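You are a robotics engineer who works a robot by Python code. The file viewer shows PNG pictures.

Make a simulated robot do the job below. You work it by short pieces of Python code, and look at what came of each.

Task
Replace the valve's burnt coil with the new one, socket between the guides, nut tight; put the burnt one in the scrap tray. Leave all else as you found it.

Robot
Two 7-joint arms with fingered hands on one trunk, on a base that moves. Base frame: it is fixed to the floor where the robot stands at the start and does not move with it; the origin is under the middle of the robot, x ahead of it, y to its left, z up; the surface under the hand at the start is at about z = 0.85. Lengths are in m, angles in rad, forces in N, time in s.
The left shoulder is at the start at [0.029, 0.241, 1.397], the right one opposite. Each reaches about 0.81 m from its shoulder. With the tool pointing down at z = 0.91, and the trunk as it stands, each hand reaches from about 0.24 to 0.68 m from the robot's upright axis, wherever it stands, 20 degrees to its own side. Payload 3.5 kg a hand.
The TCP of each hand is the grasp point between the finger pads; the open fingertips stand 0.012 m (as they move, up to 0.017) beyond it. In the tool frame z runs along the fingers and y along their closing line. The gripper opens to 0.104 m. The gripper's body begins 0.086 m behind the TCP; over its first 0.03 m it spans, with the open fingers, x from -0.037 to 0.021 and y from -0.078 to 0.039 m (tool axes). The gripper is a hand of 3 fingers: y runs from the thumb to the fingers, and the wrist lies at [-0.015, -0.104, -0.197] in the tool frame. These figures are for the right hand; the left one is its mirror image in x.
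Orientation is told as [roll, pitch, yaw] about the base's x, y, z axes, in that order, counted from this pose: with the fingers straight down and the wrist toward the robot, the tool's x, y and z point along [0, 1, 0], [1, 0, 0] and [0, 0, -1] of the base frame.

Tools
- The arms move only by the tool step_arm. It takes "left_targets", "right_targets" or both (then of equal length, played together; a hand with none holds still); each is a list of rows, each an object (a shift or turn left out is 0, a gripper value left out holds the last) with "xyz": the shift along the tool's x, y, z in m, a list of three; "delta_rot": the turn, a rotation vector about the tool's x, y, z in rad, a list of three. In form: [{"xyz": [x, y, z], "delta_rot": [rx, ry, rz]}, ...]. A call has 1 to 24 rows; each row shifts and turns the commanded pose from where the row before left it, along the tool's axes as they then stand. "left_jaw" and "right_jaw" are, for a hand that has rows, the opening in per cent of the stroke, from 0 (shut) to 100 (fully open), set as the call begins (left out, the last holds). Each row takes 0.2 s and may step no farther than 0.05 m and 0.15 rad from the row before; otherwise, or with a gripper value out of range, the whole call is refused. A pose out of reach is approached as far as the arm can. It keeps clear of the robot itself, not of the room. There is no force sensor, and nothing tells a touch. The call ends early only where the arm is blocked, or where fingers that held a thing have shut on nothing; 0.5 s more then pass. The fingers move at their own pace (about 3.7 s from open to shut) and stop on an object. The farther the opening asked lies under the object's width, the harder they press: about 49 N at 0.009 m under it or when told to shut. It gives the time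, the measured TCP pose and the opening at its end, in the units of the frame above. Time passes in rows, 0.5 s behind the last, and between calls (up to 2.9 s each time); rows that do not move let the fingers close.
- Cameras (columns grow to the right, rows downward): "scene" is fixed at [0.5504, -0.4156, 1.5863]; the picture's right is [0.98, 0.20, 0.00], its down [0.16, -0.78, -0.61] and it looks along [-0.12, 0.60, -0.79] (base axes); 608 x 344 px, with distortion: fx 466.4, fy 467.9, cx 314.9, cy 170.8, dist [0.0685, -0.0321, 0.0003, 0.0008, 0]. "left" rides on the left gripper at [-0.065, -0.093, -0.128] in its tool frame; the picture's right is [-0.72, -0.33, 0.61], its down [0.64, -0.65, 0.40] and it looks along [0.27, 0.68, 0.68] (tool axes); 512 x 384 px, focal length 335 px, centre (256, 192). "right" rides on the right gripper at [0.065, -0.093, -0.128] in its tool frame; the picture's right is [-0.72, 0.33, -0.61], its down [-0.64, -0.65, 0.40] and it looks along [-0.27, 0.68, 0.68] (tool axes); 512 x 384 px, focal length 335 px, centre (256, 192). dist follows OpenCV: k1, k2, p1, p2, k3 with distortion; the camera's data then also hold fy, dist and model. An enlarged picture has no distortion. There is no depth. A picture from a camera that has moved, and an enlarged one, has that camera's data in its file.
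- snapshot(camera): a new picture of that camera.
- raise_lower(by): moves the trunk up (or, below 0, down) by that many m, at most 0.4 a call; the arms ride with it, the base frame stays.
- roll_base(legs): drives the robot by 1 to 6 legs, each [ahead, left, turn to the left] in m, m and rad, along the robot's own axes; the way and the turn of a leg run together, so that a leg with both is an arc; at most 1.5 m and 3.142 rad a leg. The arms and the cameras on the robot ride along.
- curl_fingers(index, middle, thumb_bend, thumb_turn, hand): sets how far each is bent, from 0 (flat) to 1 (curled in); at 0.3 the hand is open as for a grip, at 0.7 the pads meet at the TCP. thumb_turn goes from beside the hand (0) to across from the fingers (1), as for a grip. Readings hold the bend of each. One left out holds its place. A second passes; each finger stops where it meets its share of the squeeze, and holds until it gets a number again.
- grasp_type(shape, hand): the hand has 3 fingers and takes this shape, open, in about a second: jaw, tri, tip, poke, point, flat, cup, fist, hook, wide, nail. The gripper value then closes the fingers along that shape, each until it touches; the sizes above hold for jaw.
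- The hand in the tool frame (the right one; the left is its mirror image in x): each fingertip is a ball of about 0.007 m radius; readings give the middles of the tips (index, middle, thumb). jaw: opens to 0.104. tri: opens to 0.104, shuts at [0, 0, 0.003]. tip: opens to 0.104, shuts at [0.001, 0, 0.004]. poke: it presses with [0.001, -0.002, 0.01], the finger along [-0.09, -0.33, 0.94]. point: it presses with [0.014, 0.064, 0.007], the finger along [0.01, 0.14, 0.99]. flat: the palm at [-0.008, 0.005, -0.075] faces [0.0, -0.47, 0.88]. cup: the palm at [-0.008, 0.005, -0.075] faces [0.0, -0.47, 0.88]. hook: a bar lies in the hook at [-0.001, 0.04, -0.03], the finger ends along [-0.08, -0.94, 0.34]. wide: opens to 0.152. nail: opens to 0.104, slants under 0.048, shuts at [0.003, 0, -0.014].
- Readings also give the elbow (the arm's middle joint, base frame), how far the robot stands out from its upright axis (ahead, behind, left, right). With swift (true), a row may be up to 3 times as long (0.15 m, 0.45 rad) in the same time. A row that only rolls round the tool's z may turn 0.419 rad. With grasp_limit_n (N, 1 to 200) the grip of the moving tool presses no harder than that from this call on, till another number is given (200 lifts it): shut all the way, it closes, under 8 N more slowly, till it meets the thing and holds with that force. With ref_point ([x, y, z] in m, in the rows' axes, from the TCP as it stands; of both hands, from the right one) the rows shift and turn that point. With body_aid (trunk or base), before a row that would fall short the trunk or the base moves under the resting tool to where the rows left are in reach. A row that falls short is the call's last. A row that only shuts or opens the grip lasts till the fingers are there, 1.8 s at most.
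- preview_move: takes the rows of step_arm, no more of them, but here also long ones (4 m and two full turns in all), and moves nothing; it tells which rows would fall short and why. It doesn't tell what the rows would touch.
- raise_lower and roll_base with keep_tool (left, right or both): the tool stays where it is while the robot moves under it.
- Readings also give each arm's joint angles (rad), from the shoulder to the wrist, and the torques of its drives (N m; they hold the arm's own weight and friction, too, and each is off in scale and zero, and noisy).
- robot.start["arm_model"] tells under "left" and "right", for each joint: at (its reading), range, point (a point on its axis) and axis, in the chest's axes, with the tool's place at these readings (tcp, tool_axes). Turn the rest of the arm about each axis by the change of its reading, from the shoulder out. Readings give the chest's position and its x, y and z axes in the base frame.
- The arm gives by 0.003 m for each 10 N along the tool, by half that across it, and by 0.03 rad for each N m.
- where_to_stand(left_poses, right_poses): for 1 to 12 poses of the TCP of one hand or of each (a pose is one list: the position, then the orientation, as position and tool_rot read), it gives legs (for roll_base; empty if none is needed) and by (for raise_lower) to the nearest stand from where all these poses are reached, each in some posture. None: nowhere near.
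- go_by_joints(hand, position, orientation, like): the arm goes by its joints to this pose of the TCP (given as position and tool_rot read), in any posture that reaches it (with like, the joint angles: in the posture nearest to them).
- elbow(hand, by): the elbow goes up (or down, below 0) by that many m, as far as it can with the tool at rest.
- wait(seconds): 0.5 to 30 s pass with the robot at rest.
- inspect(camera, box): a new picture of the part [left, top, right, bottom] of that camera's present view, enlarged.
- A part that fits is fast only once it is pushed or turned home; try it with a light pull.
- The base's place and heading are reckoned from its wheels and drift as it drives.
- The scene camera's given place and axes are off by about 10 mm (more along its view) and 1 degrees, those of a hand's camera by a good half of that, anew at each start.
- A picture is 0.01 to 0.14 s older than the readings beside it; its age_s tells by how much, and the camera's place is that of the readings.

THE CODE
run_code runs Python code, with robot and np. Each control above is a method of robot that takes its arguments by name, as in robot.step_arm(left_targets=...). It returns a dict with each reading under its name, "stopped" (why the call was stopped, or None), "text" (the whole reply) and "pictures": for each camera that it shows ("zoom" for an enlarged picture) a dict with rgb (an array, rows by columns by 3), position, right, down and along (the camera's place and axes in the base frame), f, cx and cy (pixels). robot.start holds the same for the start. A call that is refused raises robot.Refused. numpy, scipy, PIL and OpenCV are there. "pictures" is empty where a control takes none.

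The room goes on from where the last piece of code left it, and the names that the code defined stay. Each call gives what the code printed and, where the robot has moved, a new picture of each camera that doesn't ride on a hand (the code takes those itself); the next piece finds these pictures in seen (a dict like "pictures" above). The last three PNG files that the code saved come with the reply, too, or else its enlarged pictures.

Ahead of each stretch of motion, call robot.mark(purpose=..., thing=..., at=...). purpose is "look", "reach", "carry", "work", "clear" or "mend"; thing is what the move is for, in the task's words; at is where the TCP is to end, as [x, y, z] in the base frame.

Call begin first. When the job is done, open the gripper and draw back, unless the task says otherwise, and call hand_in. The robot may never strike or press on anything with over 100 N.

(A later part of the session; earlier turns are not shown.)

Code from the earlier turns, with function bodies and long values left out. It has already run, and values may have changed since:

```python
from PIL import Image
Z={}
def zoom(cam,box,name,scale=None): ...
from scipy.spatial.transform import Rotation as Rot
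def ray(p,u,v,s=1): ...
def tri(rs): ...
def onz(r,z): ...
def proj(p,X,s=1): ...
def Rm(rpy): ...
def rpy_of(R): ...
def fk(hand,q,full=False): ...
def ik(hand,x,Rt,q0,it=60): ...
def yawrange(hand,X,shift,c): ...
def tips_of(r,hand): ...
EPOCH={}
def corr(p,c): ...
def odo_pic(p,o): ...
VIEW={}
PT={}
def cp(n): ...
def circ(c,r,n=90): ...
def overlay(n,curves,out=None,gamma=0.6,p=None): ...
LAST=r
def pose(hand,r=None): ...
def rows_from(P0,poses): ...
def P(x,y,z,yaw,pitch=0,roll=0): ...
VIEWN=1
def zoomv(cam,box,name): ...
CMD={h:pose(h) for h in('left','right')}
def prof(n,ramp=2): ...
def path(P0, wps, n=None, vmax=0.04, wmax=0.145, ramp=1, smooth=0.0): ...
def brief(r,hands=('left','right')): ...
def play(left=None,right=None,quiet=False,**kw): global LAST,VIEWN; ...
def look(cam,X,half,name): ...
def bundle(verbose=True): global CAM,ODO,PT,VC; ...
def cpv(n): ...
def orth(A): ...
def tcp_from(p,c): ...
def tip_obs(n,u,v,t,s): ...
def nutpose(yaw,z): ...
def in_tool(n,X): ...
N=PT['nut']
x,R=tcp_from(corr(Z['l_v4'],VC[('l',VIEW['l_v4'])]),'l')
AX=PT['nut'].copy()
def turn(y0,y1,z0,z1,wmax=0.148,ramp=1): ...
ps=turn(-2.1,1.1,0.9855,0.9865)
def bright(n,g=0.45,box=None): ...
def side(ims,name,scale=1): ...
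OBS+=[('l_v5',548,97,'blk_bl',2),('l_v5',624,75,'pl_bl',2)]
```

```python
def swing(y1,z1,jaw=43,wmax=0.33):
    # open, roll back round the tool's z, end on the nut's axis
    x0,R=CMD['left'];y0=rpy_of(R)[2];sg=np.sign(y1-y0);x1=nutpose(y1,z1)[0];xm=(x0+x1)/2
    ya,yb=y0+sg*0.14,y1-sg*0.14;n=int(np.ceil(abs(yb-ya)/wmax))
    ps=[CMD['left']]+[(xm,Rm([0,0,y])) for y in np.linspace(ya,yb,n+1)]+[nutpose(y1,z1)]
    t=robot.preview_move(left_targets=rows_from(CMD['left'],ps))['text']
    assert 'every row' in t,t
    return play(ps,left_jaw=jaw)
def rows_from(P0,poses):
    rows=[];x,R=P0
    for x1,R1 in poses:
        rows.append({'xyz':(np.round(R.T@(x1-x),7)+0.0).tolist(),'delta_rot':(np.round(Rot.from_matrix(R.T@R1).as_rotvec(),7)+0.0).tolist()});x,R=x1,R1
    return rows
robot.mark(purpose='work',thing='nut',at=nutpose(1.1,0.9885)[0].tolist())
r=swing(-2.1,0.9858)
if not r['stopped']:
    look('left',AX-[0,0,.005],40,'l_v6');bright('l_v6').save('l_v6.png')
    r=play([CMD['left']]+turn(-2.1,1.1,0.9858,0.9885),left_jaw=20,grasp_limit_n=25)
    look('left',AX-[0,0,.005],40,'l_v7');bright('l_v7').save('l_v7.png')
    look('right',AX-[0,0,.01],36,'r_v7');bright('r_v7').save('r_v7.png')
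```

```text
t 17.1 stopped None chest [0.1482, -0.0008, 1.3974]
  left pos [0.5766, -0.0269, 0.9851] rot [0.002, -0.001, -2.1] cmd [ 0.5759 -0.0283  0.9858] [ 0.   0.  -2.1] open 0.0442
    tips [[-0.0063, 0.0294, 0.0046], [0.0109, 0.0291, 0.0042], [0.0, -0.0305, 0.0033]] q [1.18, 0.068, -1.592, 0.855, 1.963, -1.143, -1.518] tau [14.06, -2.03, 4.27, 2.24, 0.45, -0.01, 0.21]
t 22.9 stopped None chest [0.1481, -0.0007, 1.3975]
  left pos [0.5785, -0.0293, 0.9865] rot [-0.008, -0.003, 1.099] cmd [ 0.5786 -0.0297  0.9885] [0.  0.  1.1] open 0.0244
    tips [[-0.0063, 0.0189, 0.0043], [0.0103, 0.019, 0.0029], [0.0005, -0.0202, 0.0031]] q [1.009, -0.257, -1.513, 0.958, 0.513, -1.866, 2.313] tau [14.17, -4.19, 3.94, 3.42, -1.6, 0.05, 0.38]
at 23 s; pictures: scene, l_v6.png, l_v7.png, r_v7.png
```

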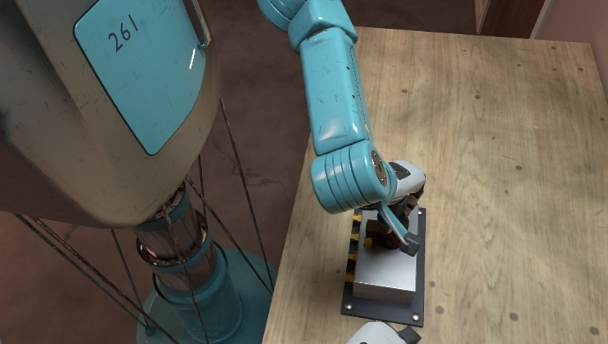

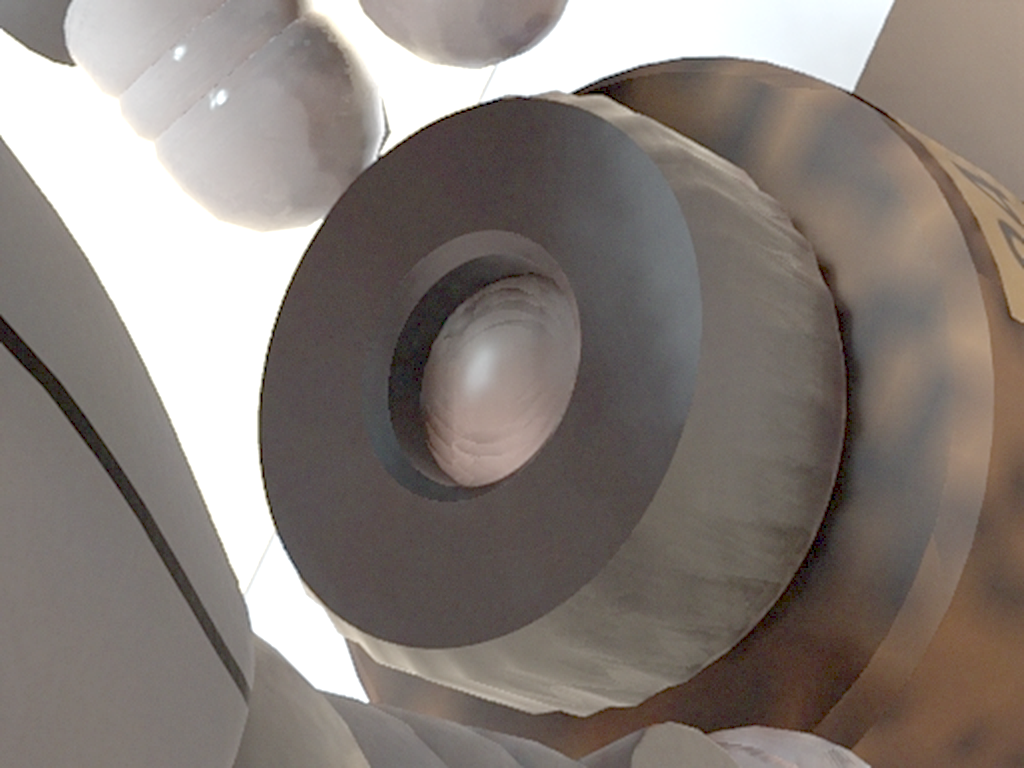

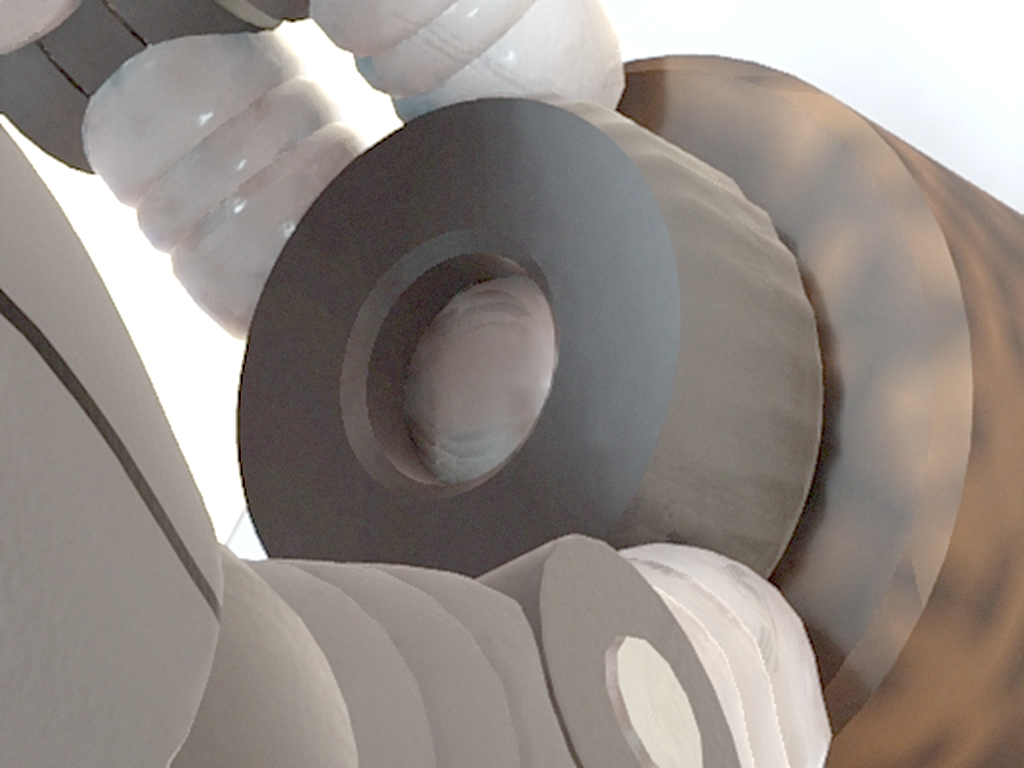

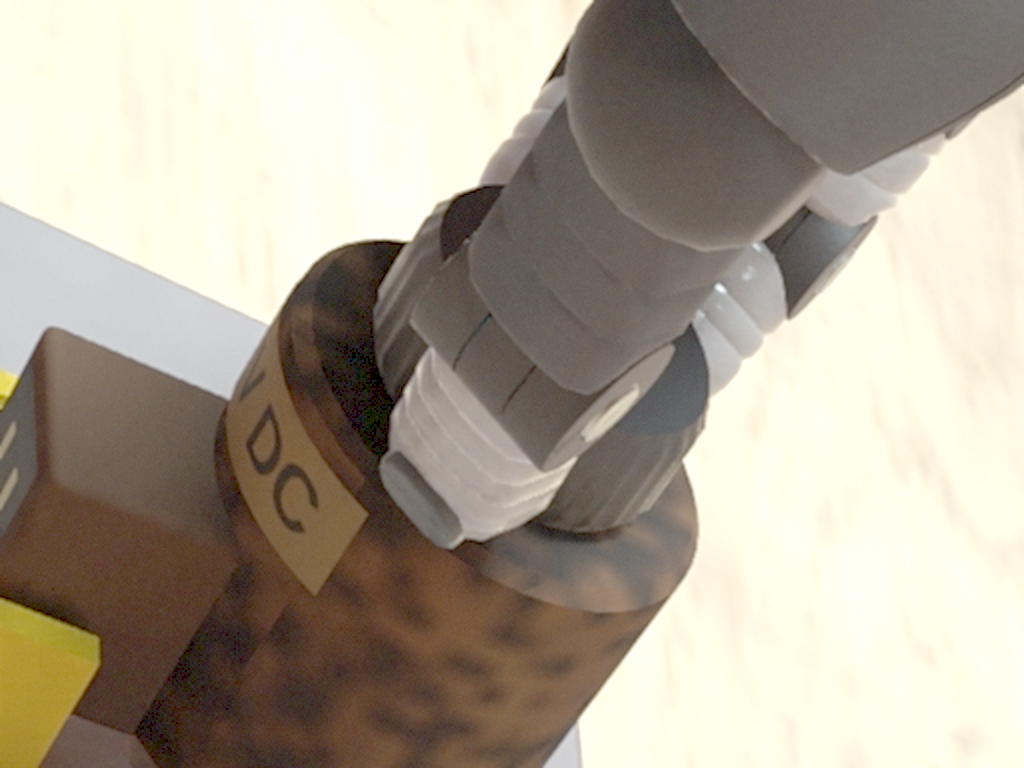

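```python
def fixed(cam,box,name):
    zoomv(cam,box,name);bright(name).save(name+'.png')
LB=[200,215,306,295];RB=[140,12,236,84]
def stroke(z,i,lift=0.0022):
    r=swing(-2.1,z)
    if r['stopped']:return r
    r=play([CMD['left']]+turn(-2.1,1.1,z,z+lift),left_jaw=20)
    fixed('left',LB,f'l_s{i}');fixed('right',RB,f'r_s{i}')
    return r
fixed('left',LB,'l_s2');fixed('right',RB,'r_s2')
r=stroke(0.9868,3)
side([bright(n,0.5,(200,100,800,700)) for n in('r_s2','r_s3')],'cmpr',1.2)
side([bright(n,0.5,(200,0,1024,700)) for n in('l_s2','l_s3')],'cmp',0.9)
```

```text
t 27.7 stopped None chest [0.1486, -0.0008, 1.3975]
  left pos [0.5756, -0.028, 0.9853] rot [0.003, 0.003, -2.099] cmd [ 0.5759 -0.0283  0.9868] [ 0.   0.  -2.1] open 0.0447
    tips [[-0.0062, 0.0301, 0.0037], [0.0114, 0.0296, 0.0039], [-0.0001, -0.0311, 0.0029]] q [1.223, 0.072, -1.695, 0.871, 2.063, -1.093, -1.529] tau [14.52, -1.49, 4.23, 1.5, 0.49, 0.02, 0.15]
t 33.5 stopped None chest [0.1493, -0.0007, 1.3983]
  left pos [0.5783, -0.0309, 0.9861] rot [-0.005, -0.002, 1.101] cmd [ 0.5786 -0.0297  0.989 ] [0.  0.  1.1] open 0.0246
    tips [[-0.0063, 0.0182, 0.0037], [0.0112, 0.0189, 0.0034], [-0.0001, -0.0205, 0.003]] q [1.023, -0.258, -1.538, 0.953, 0.545, -1.857, 2.328] tau [13.16, -3.52, 3.62, 2.14, -0.69, -1.55, 0.1]
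at 33 s; pictures: scene, r_s3.png, cmpr.png, cmp.png
```

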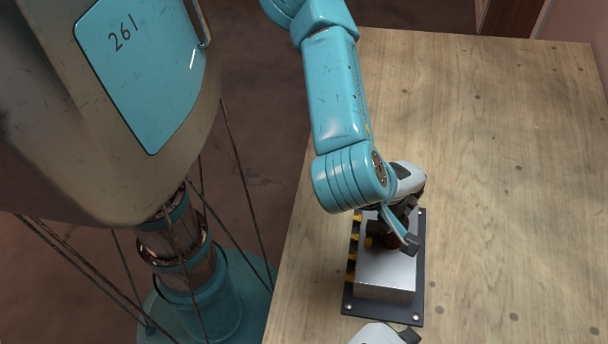

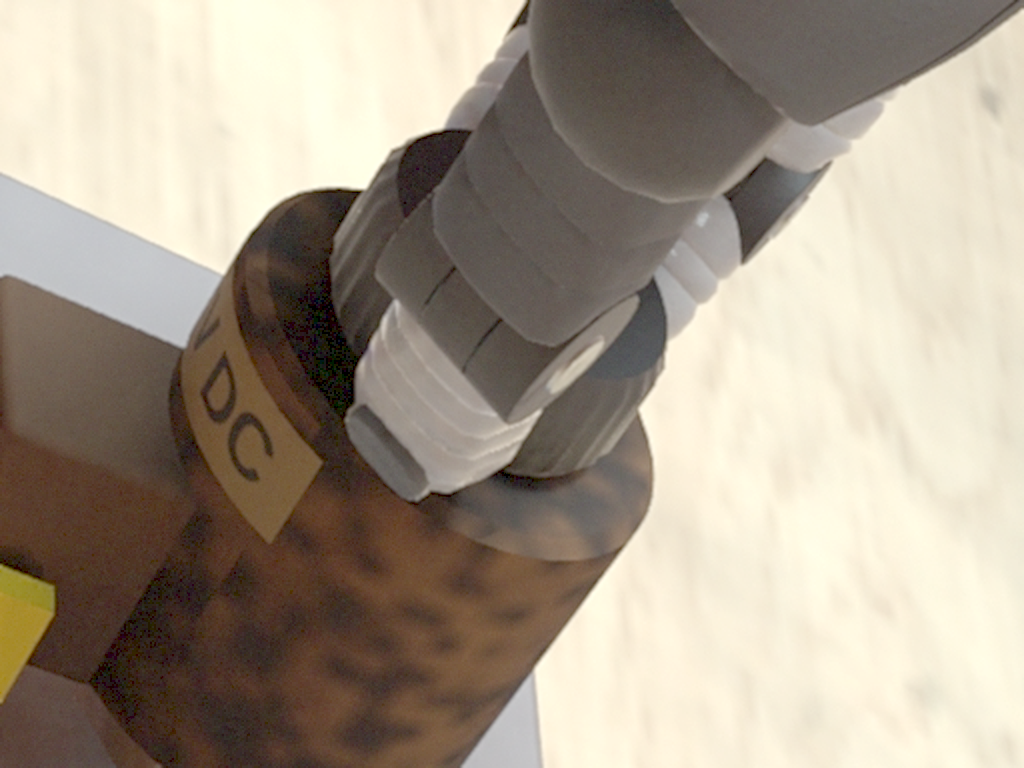

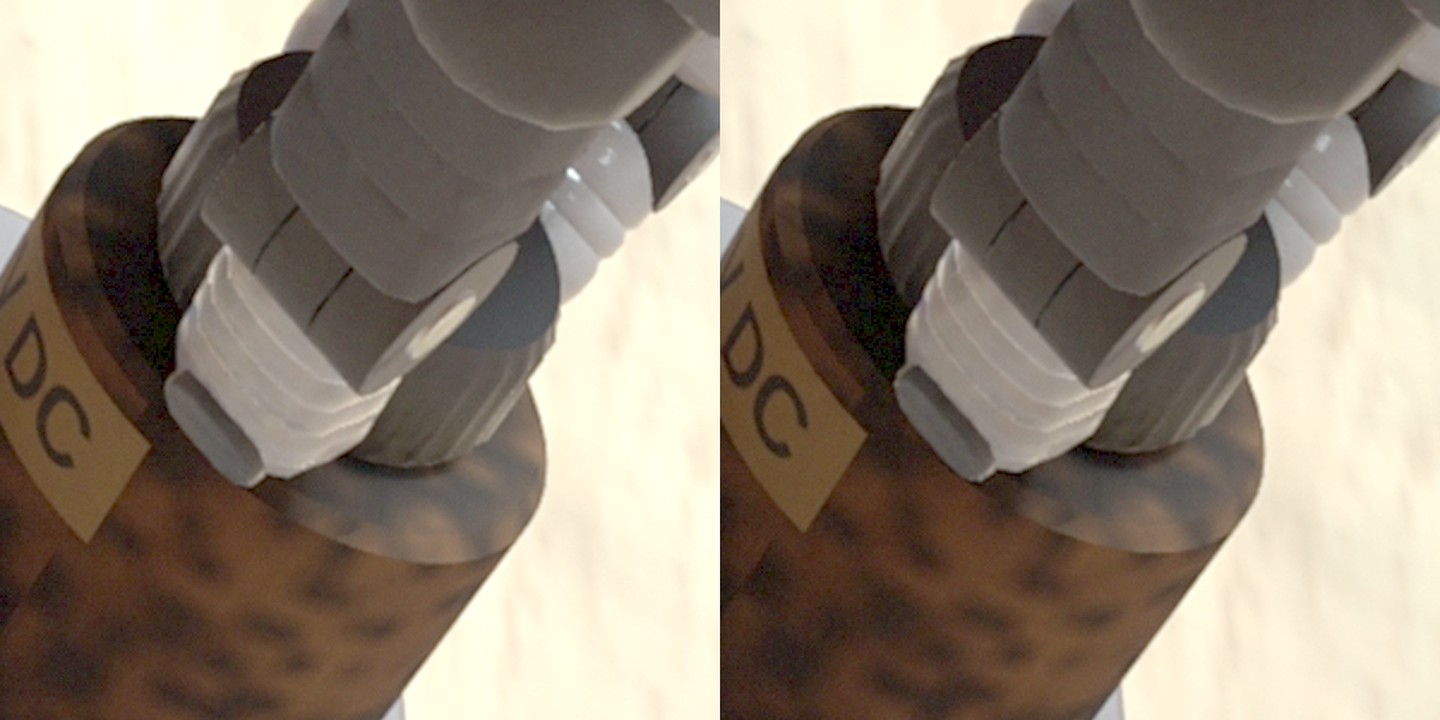

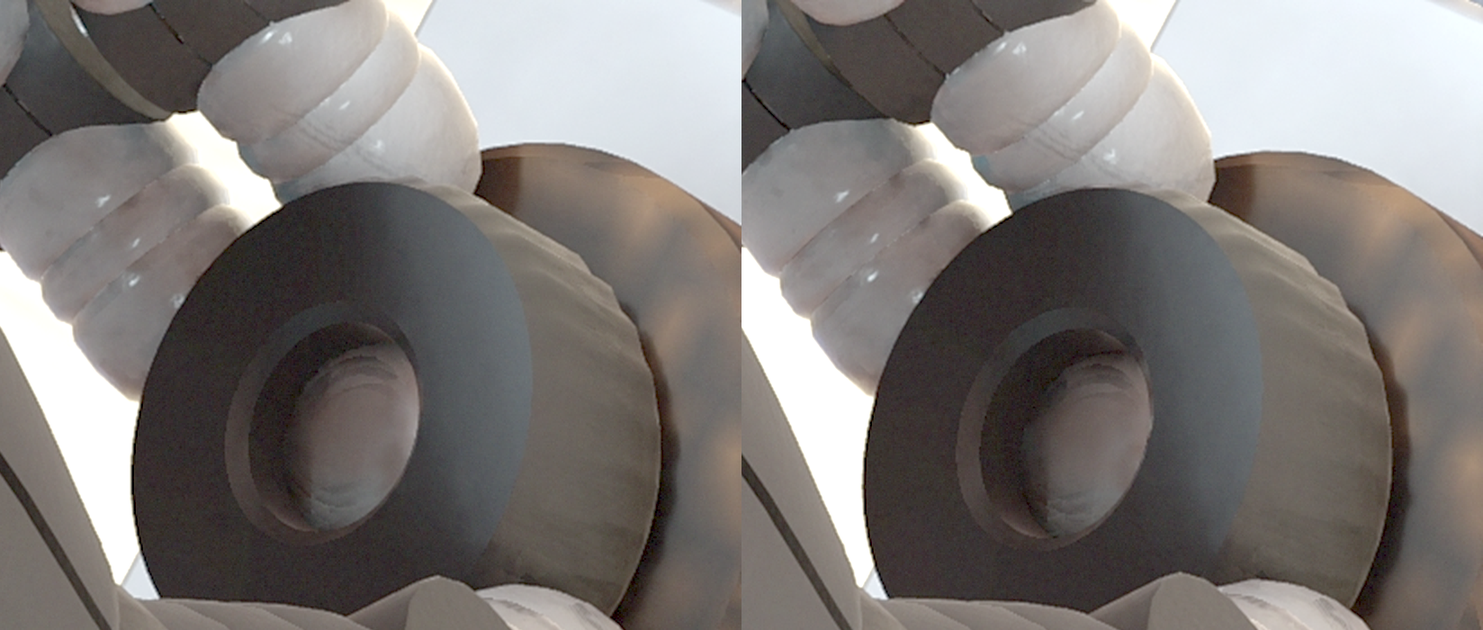

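```python
def cmp(i):
    side([bright(n,0.5,(200,100,800,700)) for n in(f'r_s{i-1}',f'r_s{i}')],'cmpr',1.0)
    side([bright(n,0.5,(250,100,1024,768)) for n in(f'l_s{i-1}',f'l_s{i}')],'cmp',0.8)
def fixed(cam,box,name):
    z=robot.inspect(camera=cam,box=box);Z[name]=z['pictures']['zoom'];EPOCH[name]=1;VIEW[name]=VIEWN
r=stroke(0.9874,4);cmp(4)
```

```text
t 37.6 stopped None chest [0.1477, -0.0, 1.3979]
  left pos [0.5756, -0.0283, 0.9867] rot [0.001, -0.003, -2.101] cmd [ 0.5759 -0.0283  0.9874] [ 0.   0.  -2.1] open 0.0437
    tips [[-0.0051, 0.0289, 0.0036], [0.0112, 0.0294, 0.0045], [0.0001, -0.0311, 0.0028]] q [1.199, 0.072, -1.639, 0.862, 2.012, -1.122, -1.527] tau [13.72, -1.81, 4.67, 1.89, 0.66, -0.11, 0.09]
t 43.7 stopped None chest [0.1497, -0.0013, 1.3981]
  left pos [0.5789, -0.0289, 0.986] rot [-0.006, -0.004, 1.099] cmd [ 0.5786 -0.0297  0.9896] [0.  0.  1.1] open 0.0246
    tips [[-0.0065, 0.0188, 0.003], [0.0115, 0.0191, 0.0039], [-0.001, -0.0203, 0.0031]] q [1.019, -0.255, -1.527, 0.965, 0.531, -1.869, 2.323] tau [12.09, -4.63, 3.73, 3.36, -0.25, -1.32, 0.06]
at 44 s; pictures: scene, cmpr.png, cmp.png
```

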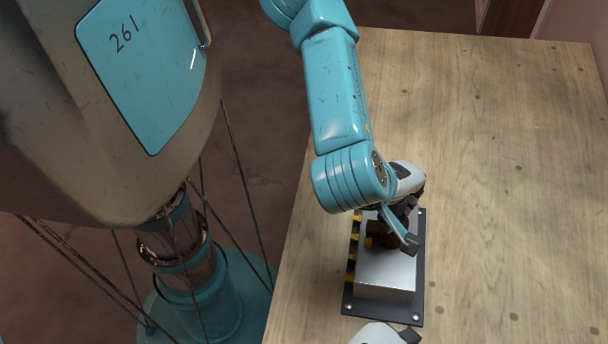

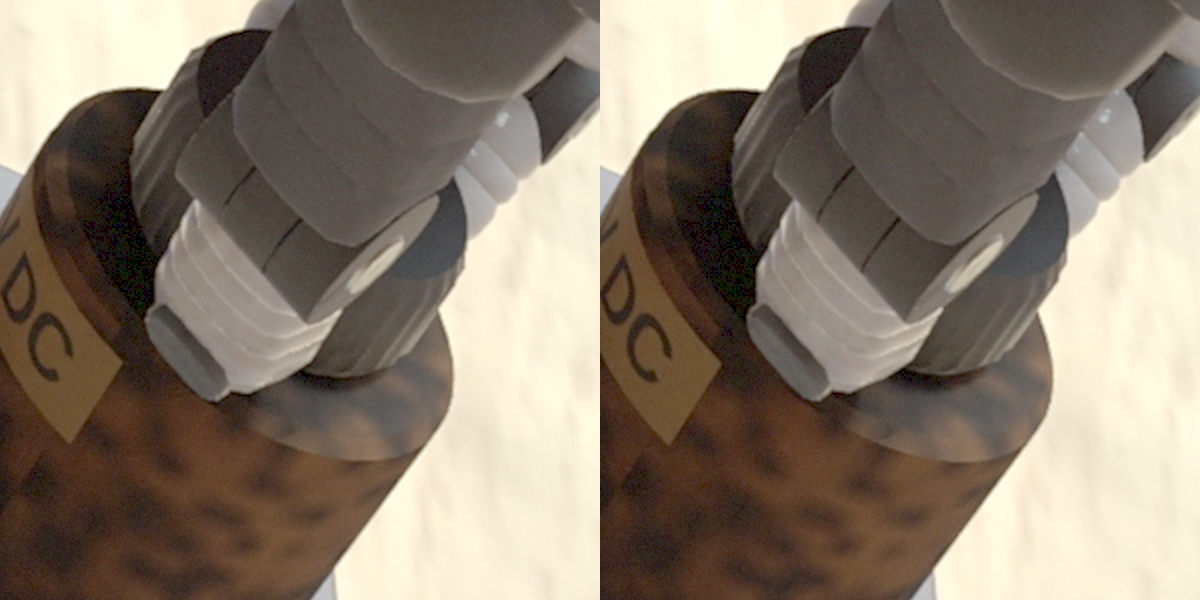

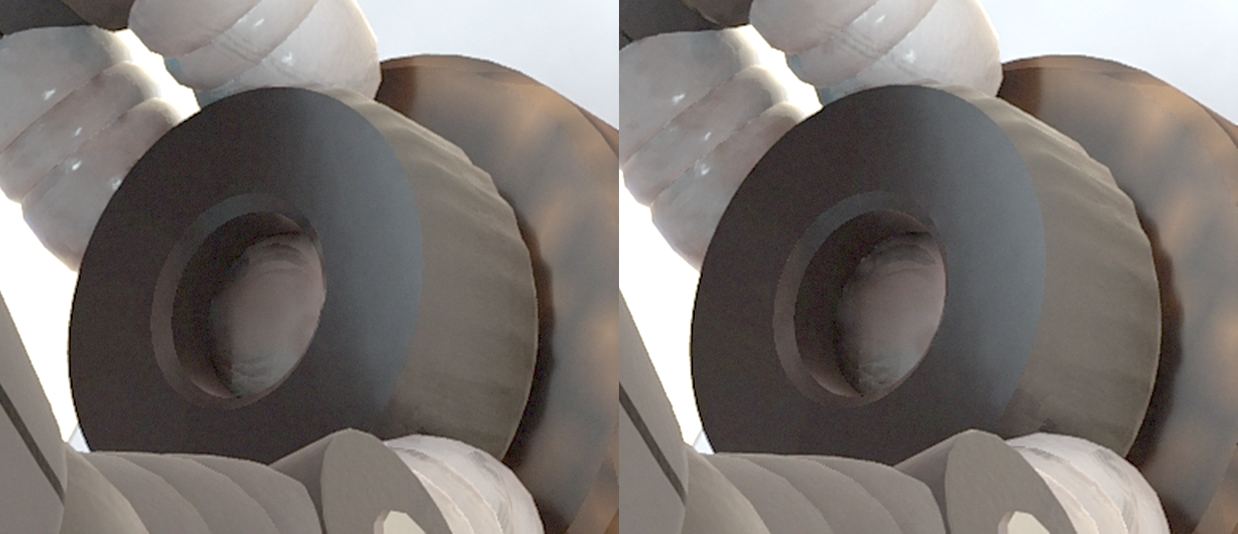

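```python
r=stroke(0.9880,5,lift=0.003);cmp(5)
```

```text
t 48.0 stopped None chest [0.1487, -0.0011, 1.397]
  left pos [0.576, -0.0278, 0.9877] rot [0.002, -0.004, -2.107] cmd [ 0.5759 -0.0283  0.988 ] [ 0.   0.  -2.1] open 0.0445
    tips [[-0.0061, 0.0294, 0.0034], [0.012, 0.0286, 0.0046], [0.0004, -0.0304, 0.0033]] q [1.225, 0.068, -1.7, 0.86, 2.079, -1.101, -1.546] tau [13.81, -1.84, 3.99, 1.2, 0.6, -0.09, 0.14]
t 54.0 stopped None chest [0.1491, -0.0007, 1.3975]
  left pos [0.5783, -0.0315, 0.9874] rot [-0.003, -0.005, 1.102] cmd [ 0.5786 -0.0297  0.991 ] [0.  0.  1.1] open 0.0245
    tips [[-0.0057, 0.0189, 0.0042], [0.0111, 0.0192, 0.0035], [-0.0003, -0.0204, 0.0027]] q [1.026, -0.26, -1.538, 0.955, 0.548, -1.862, 2.325] tau [12.1, -3.76, 3.27, 1.98, -0.6, -1.42, 0.12]
at 54 s; pictures: scene, cmpr.png, cmp.png
```

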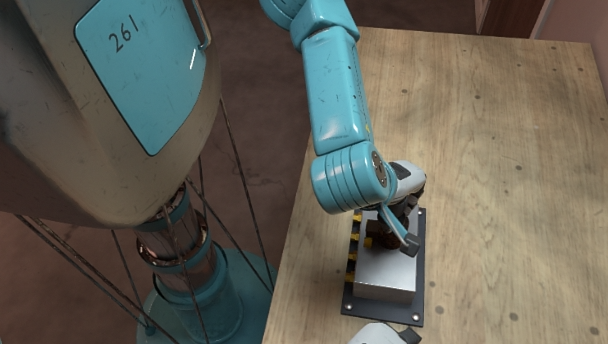

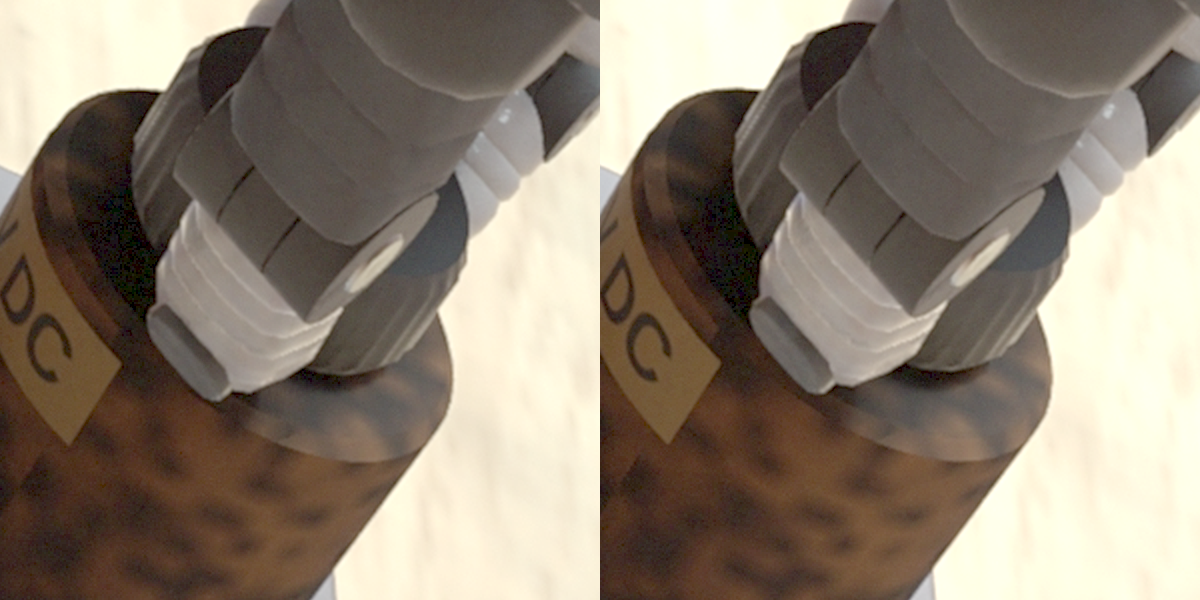

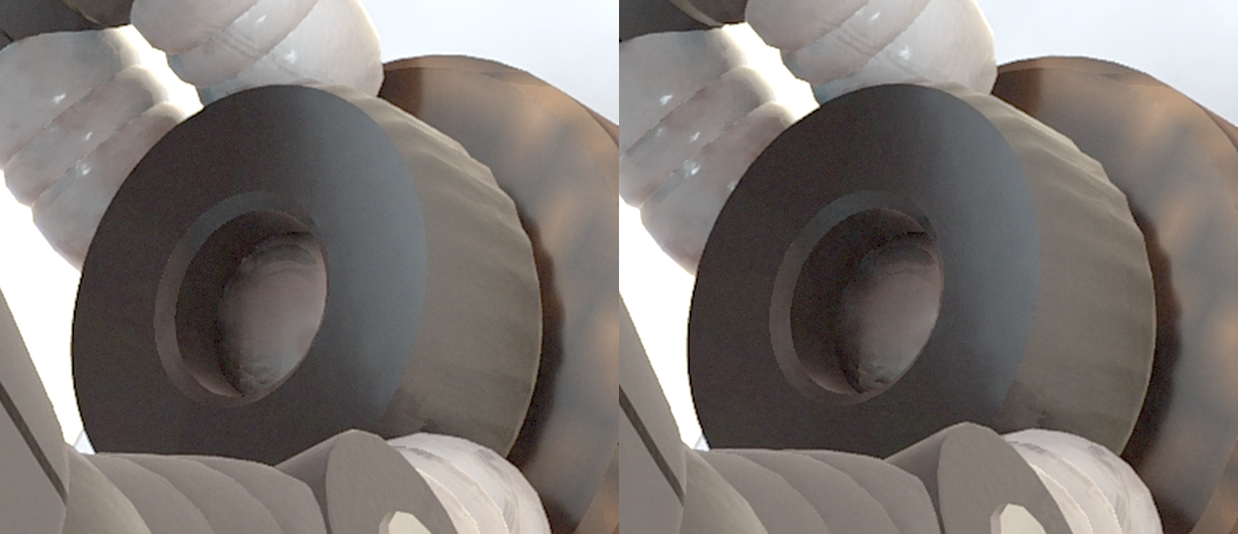

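```python
r=stroke(0.9885,6,lift=0.003);cmp(6)
```

```text
t 58.1 stopped None chest [0.1493, -0.0003, 1.3974]
  left pos [0.5748, -0.0276, 0.9869] rot [0.007, 0.002, -2.11] cmd [ 0.5759 -0.0283  0.9885] [ 0.   0.  -2.1] open 0.0443
    tips [[-0.0065, 0.0289, 0.0035], [0.0108, 0.03, 0.0037], [-0.0002, -0.0306, 0.003]] q [1.21, 0.073, -1.663, 0.873, 2.032, -1.11, -1.531] tau [14.45, -2.04, 4.08, 2.01, 0.47, 0.0, 0.16]
t 64.1 stopped None chest [0.1498, -0.0022, 1.3976]
  left pos [0.5776, -0.0317, 0.9869] rot [-0.005, 0.002, 1.093] cmd [ 0.5786 -0.0297  0.9915] [0.  0.  1.1] open 0.0256
    tips [[-0.0076, 0.0187, 0.003], [0.0103, 0.0196, 0.0039], [0.0005, -0.0202, 0.0015]] q [1.0, -0.251, -1.496, 0.972, 0.494, -1.874, 2.302] tau [11.04, -4.45, 3.66, 2.97, -0.28, -1.67, 0.06]
at 64 s; pictures: scene, cmpr.png, cmp.png
```

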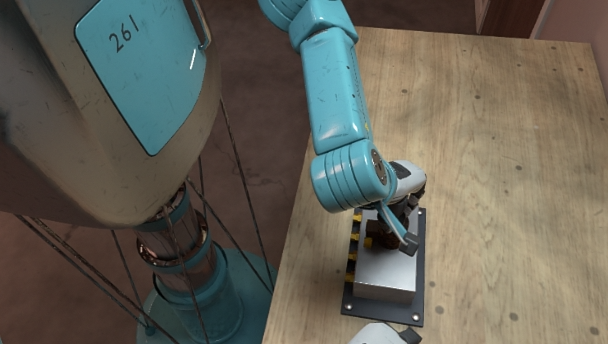

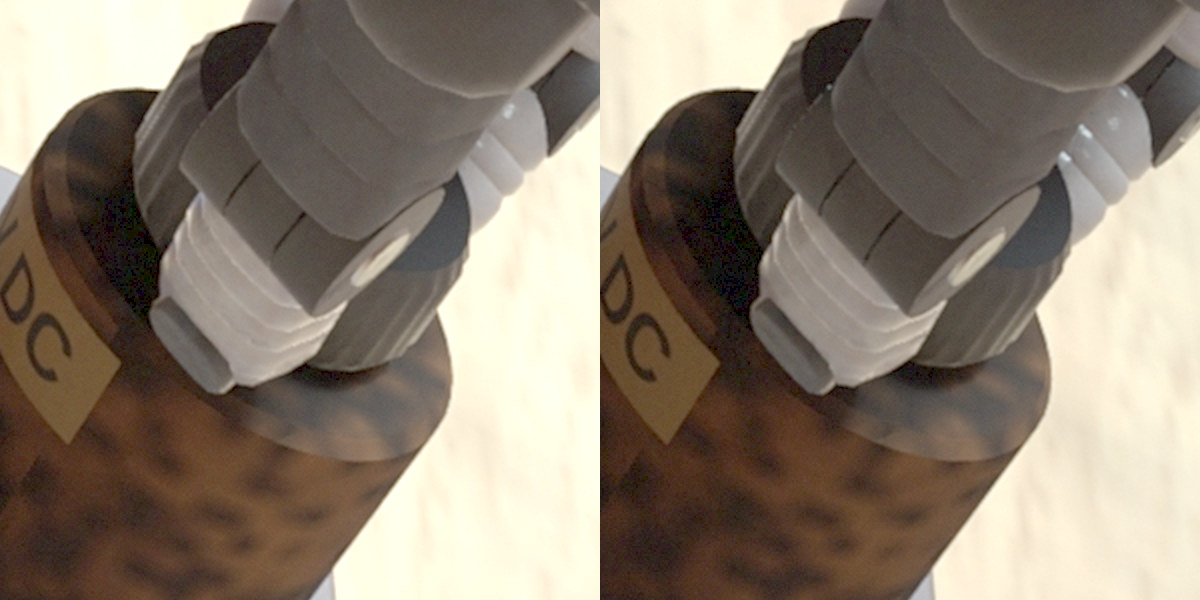

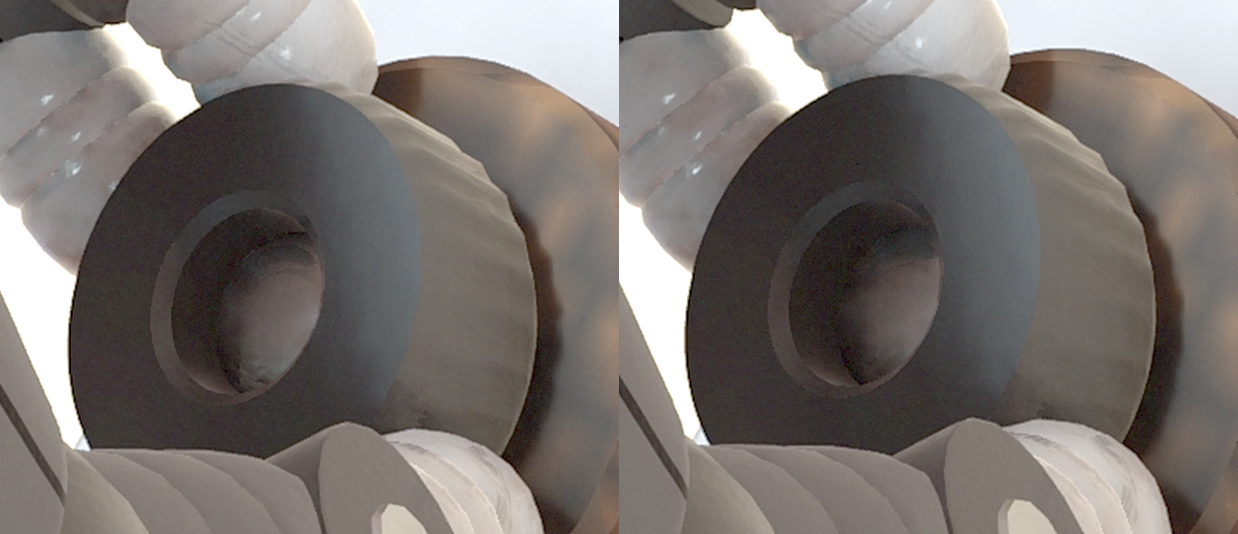

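```python
def edge(n,c0,c1,r0,r1):
    g=Z[n]['rgb'].astype(float).mean(2)[r0:r1,c0:c1].mean(1);th=(g[:3].mean()+g[-3:].mean())/2
    i=np.argmax(g<th);return r0+i-1+(g[i-1]-th)/(g[i-1]-g[i])
def gap(n): return 2*(edge(n,160,166,80,104)-edge(n,214,218,45,78))
print([round(gap(f'r_s{i}'),1) for i in range(2,7)])
for i in range(7,9):
    r=stroke(0.9885+0.00051*(i-6),i,lift=0.003)
    d=gap(f'r_s{i}')-gap(f'r_s{i-1}');print(i,'rise px',d)
    if r['stopped'] or not 1.5<d<6:break
cmp(i)
```

```text
[np.float64(52.2), np.float64(56.1), np.float64(59.9), np.float64(63.1), np.float64(66.8)]
t 68.3 stopped None chest [0.1484, -0.0001, 1.3963]
  left pos [0.5747, -0.0285, 0.9872] rot [0.002, -0.006, -2.11] cmd [ 0.5759 -0.0283  0.989 ] [ 0.   0.  -2.1] open 0.0452
    tips [[-0.006, 0.0288, 0.0041], [0.0105, 0.0293, 0.0042], [-0.0003, -0.0312, 0.0032]] q [1.21, 0.075, -1.658, 0.873, 2.032, -1.117, -1.529] tau [14.44, -2.03, 4.15, 2.18, 0.47, 0.08, 0.11]
t 74.0 stopped None chest [0.1493, -0.0003, 1.3975]
  left pos [0.5791, -0.0313, 0.9871] rot [-0.006, 0.002, 1.097] cmd [ 0.5786 -0.0297  0.992 ] [0.  0.  1.1] open 0.0251
    tips [[-0.007, 0.0195, 0.0035], [0.0113, 0.0197, 0.003], [-0.0008, -0.0186, 0.0029]] q [1.012, -0.255, -1.51, 0.97, 0.513, -1.873, 2.311] tau [11.91, -4.18, 3.3, 2.65, -0.49, -1.85, 0.04]
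7 rise px 3.4478094720806496
t 78.4 stopped None chest [0.1491, -0.0025, 1.3977]
  left pos [0.5737, -0.0283, 0.9868] rot [-0.002, -0.004, -2.104] cmd [ 0.5759 -0.0283  0.9895] [ 0.   0.  -2.1] open 0.045
    tips [[-0.0065, 0.0291, 0.0036], [0.0111, 0.0291, 0.0042], [0.0, -0.0309, 0.0028]] q [1.216, 0.072, -1.682, 0.871, 2.054, -1.103, -1.531] tau [13.94, -1.66, 4.31, 1.35, 0.6, -0.1, 0.09]
t 84.3 stopped None chest [0.1492, -0.0004, 1.3982]
  left pos [0.5783, -0.0303, 0.9895] rot [-0.007, -0.006, 1.092] cmd [ 0.5786 -0.0297  0.9925] [0.  0.  1.1] open 0.0248
    tips [[-0.0077, 0.0181, 0.0038], [0.0106, 0.0196, 0.0029], [-0.0019, -0.0189, 0.0035]] q [1.028, -0.253, -1.545, 0.976, 0.55, -1.868, 2.33] tau [10.51, -3.28, 3.12, 2.82, 0.19, -1.22, -0.01]
8 rise px 22.53216174300303
at 84 s; pictures: scene, cmpr.png, cmp.png
```

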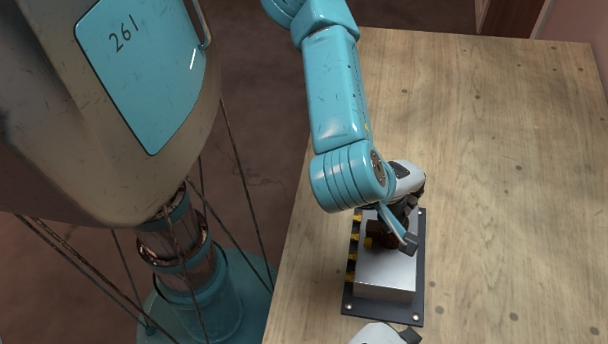

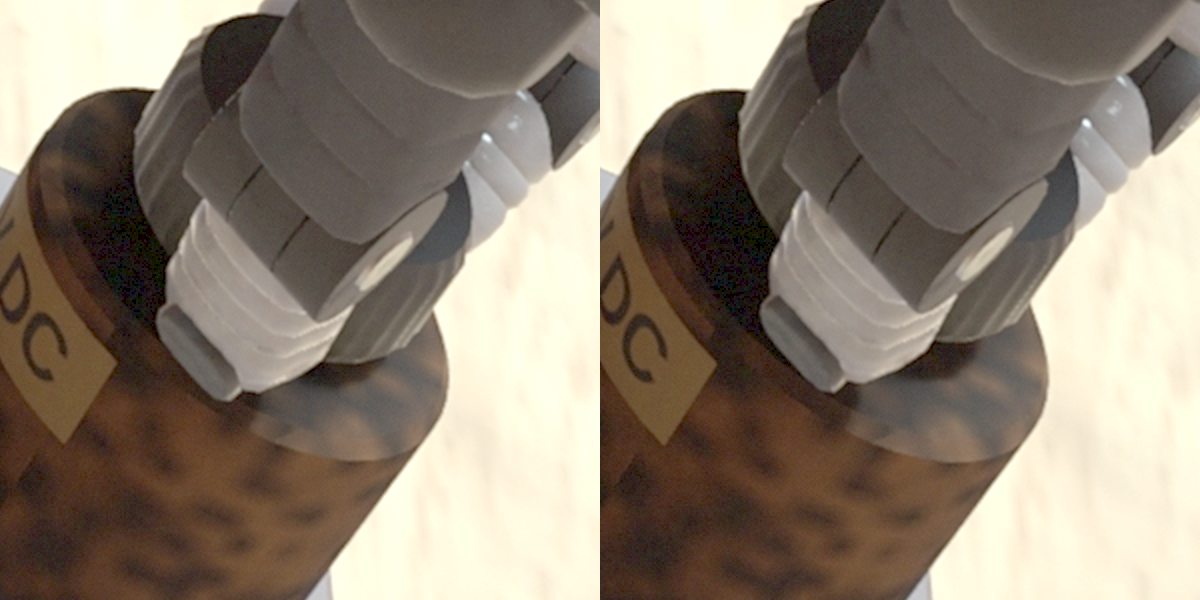

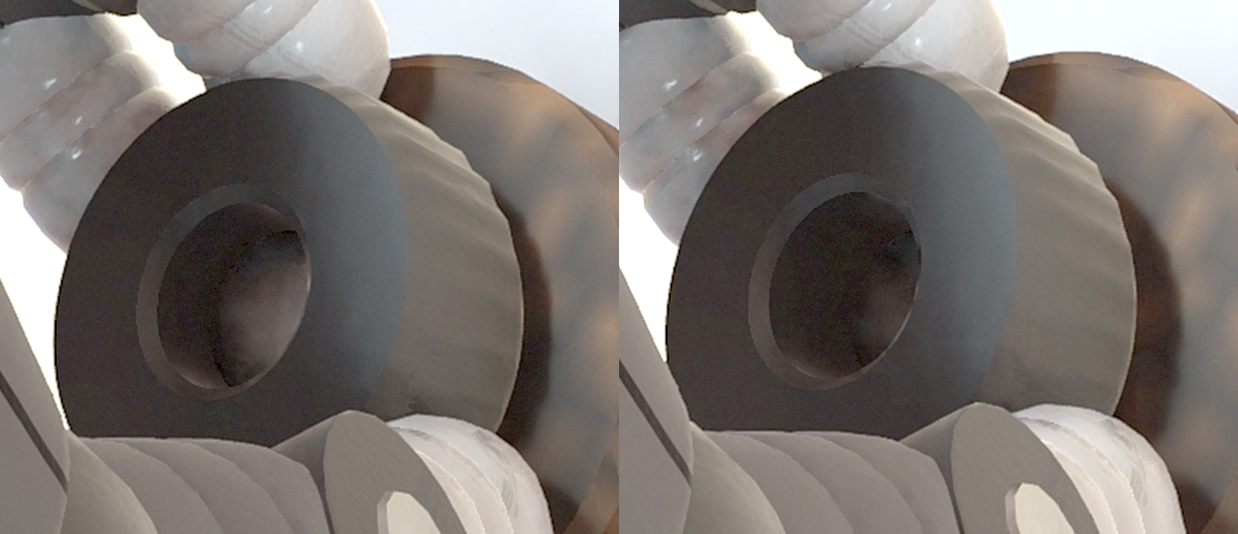

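```python
Z['l_free']=Z['l_s8'];VIEW['l_free']=VIEW['l_s8']
print(tcp_from(Z['l_s8'],'l')[0],[ (tcp_from(Z[f'l_s{i}'],'l')[0]) for i in range(2,8)])
FREE_CMD=CMD['left']
robot.mark(purpose='carry',thing='nut',at=[0.62,0.33,1.05])
r=play(path(CMD['left'],[nutpose(1.1,1.018)],vmax=0.007))
look('left',AX,70,'l_v9');bright('l_v9',0.6).save('l_v9.png')
look('right',AX,36,'r_v9');bright('r_v9',0.6).save('r_v9.png')
print(tcp_from(Z['l_v9'],'l')[0],rpy_of(tcp_from(Z['l_v9'],'l')[1]),tcp_from(Z['r_v9'],'r')[0],LAST['right_position'])
```

```text
[ 0.5786 -0.0298  0.9879] [array([ 0.5788, -0.0301,  0.9861]), array([ 0.5796, -0.0295,  0.9853]), array([ 0.5798, -0.0299,  0.9859]), array([ 0.5779, -0.0286,  0.9866]), array([ 0.5784, -0.0297,  0.9859]), array([ 0.5793, -0.0314,  0.9873])]
t 85.7 stopped None chest [0.1489, -0.0014, 1.398]
  left pos [0.5768, -0.0305, 1.0143] rot [-0.002, -0.006, 1.086] cmd [ 0.5786 -0.0297  1.018 ] [0.  0.  1.1] open 0.0251
    tips [[-0.0063, 0.0179, 0.0024], [0.0118, 0.0201, 0.0034], [-0.0006, -0.0184, 0.002]] q [1.101, -0.229, -1.571, 1.059, 0.642, -1.916, 2.36] tau [11.8, -4.11, 4.21, 2.47, -0.5, -0.34, 0.06]
[ 0.5779 -0.0306  1.0126] [-0.0041 -0.0058  1.0854] [ 0.5595 -0.2887  1.0722] [0.5595, -0.2893, 1.0724]
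at 86 s; pictures: scene, l_v9.png, r_v9.png
```

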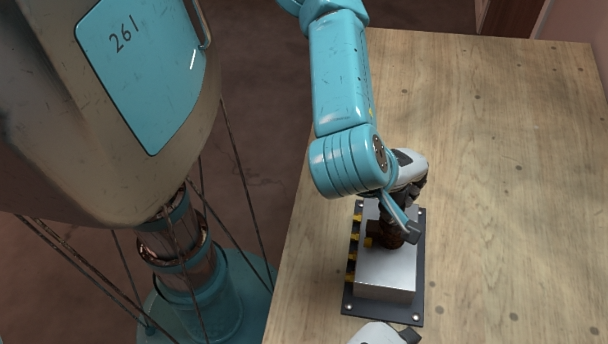

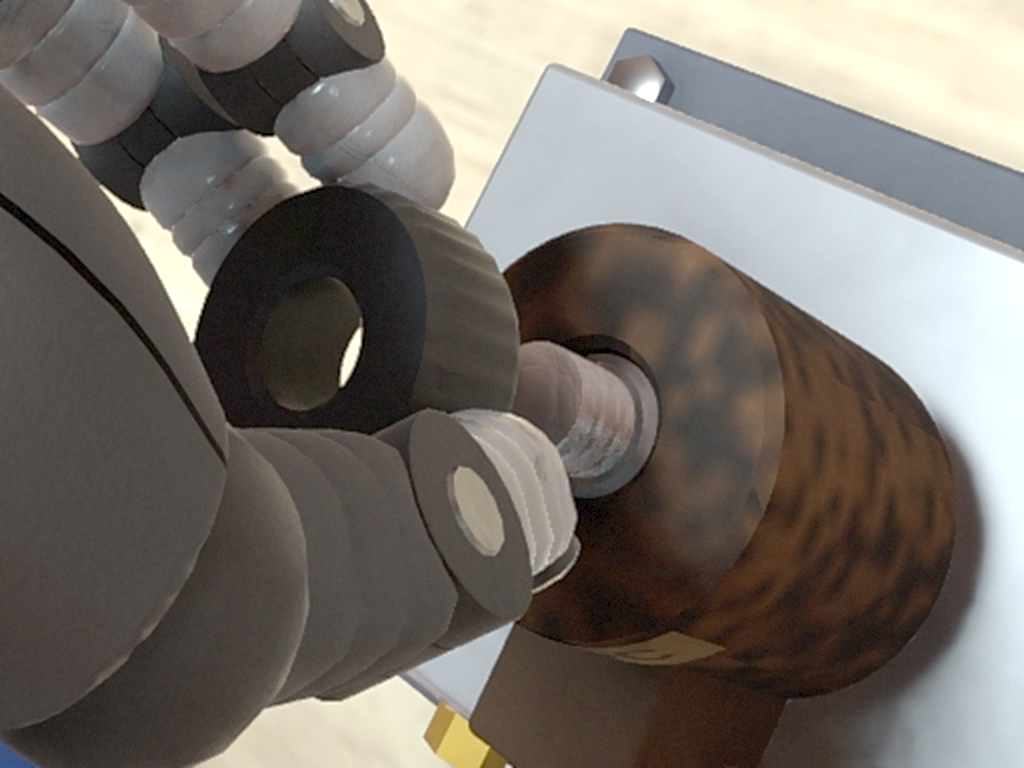

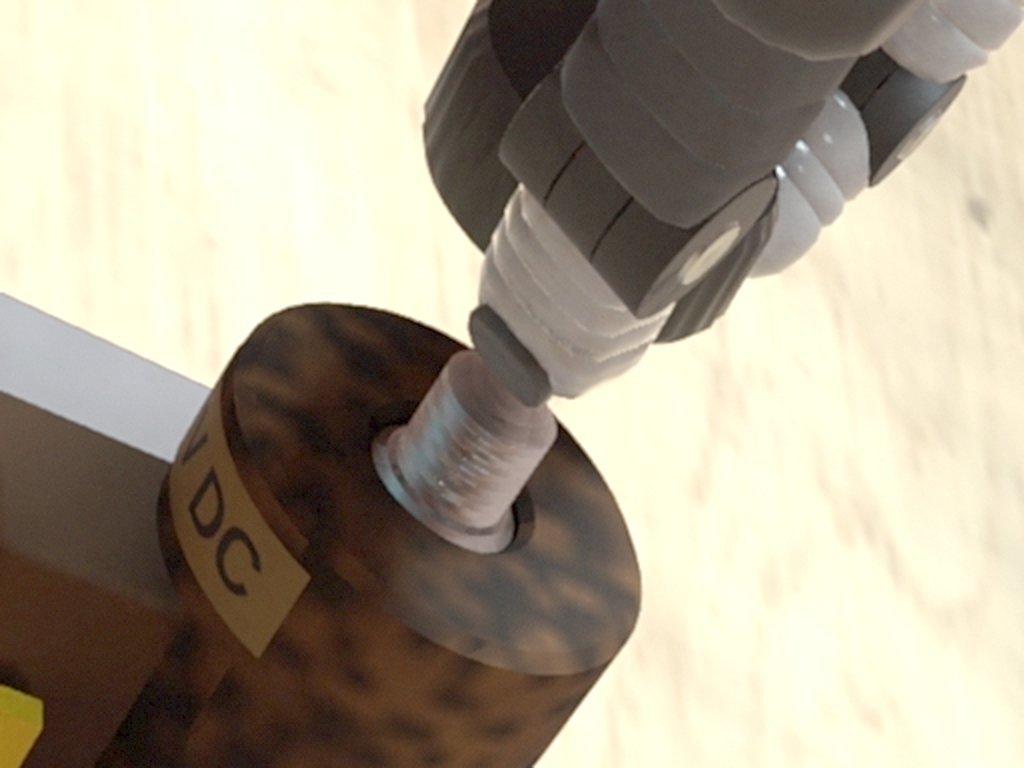

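```python
def sync(h,w=1.0):
    s=robot.snapshot(camera=h);xc,Rc=tcp_from(s['pictures'][h],h[0]);x,R=pose(h)
    xm=(x+xc)/2;rm=(rpy_of(R)+rpy_of(Rc))/2
    CMD[h]=(w*xm+(1-w)*CMD[h][0],Rm(w*rm+(1-w)*rpy_of(CMD[h][1])));print('sync',h,xm,rm);return CMD[h]
sync('left');sync('right',0.6);LIFTED=CMD['left']
GR=np.array([-0.002,0,0])
def cpose(C,yaw,z):
    R=Rm([0,0,yaw]);return np.array([C[0],C[1],z])-R@GR,R
Rr=path(CMD['right'],[cpose(AX,1.0,1.035),cpose(AX,1.0,1.01)],vmax=0.03,smooth=0.8,ramp=2)+[cpose(AX,1.0,z) for z in(0.995,0.98,0.968,0.961)]
L=path(CMD['left'],[P(.585,0.03,1.04,1.08),P(.62,.33,1.05,1.0)],vmax=0.04);L+=[L[-1]]*(len(Rr)-len(L))
t=robot.preview_move(left_targets=rows_from(CMD['left'],L),right_targets=rows_from(CMD['right'],Rr))['text'];print(len(L),t)
if 'every row' in t:
    robot.mark(purpose='reach',thing='burnt coil',at=Rr[-1][0].tolist())
    r=play(L,Rr)
    look('right',AX-[0,0,.03],130,'r_v10');bright('r_v10',0.7).save('r_v10.png')
    Image.fromarray(Z['r_full']['rgb']).resize((1024,768),Image.LANCZOS).save('right.png')
```

```text
sync left [ 0.5774 -0.0305  1.0134] [-0.003  -0.0059  1.0857]
sync right [ 0.5595 -0.289   1.0723] [-0.0008 -0.0021  1.0007]
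16 every row is in reach
left fingertips at the last pose, as now bent (base frame): [[0.632, 0.343, 1.047], [0.619, 0.355, 1.047], [0.608, 0.314, 1.048]]
right fingertips at the last pose, as now bent (base frame): [[0.594, 0.01, 0.956], [0.608, 0.002, 0.956], [0.551, -0.067, 0.957]]
t 89.5 stopped None chest [0.1488, -0.0013, 1.3985]
  left pos [0.617, 0.3312, 1.0489] rot [-0.001, 0.004, 1.003] cmd [0.62 0.33 1.05] [0. 0. 1.] open 0.0251
    tips [[-0.0071, 0.0165, 0.0029], [0.0118, 0.0201, 0.0034], [-0.0006, -0.0184, 0.002]] q [1.335, 0.873, -1.724, 1.787, 0.737, -1.552, 2.068] tau [11.03, 0.98, 5.44, 1.4, -0.53, -0.27, 0.11]
  right pos [0.5767, -0.0284, 0.9593] rot [-0.001, -0.002, 1.0] cmd [ 0.5755 -0.0279  0.961 ] [0. 0. 1.] open 0.0733
    tips [[0.0059, 0.0434, 0.0038], [-0.011, 0.0435, 0.0044], [0.0003, -0.0455, 0.0034]] q [0.436, 0.227, -0.689, 1.573, 0.642, -1.136, -0.347] tau [10.32, -1.03, 2.53, 4.85, 0.16, 0.59, 0.06]
at 89 s; pictures: scene, r_v10.png, right.png
```

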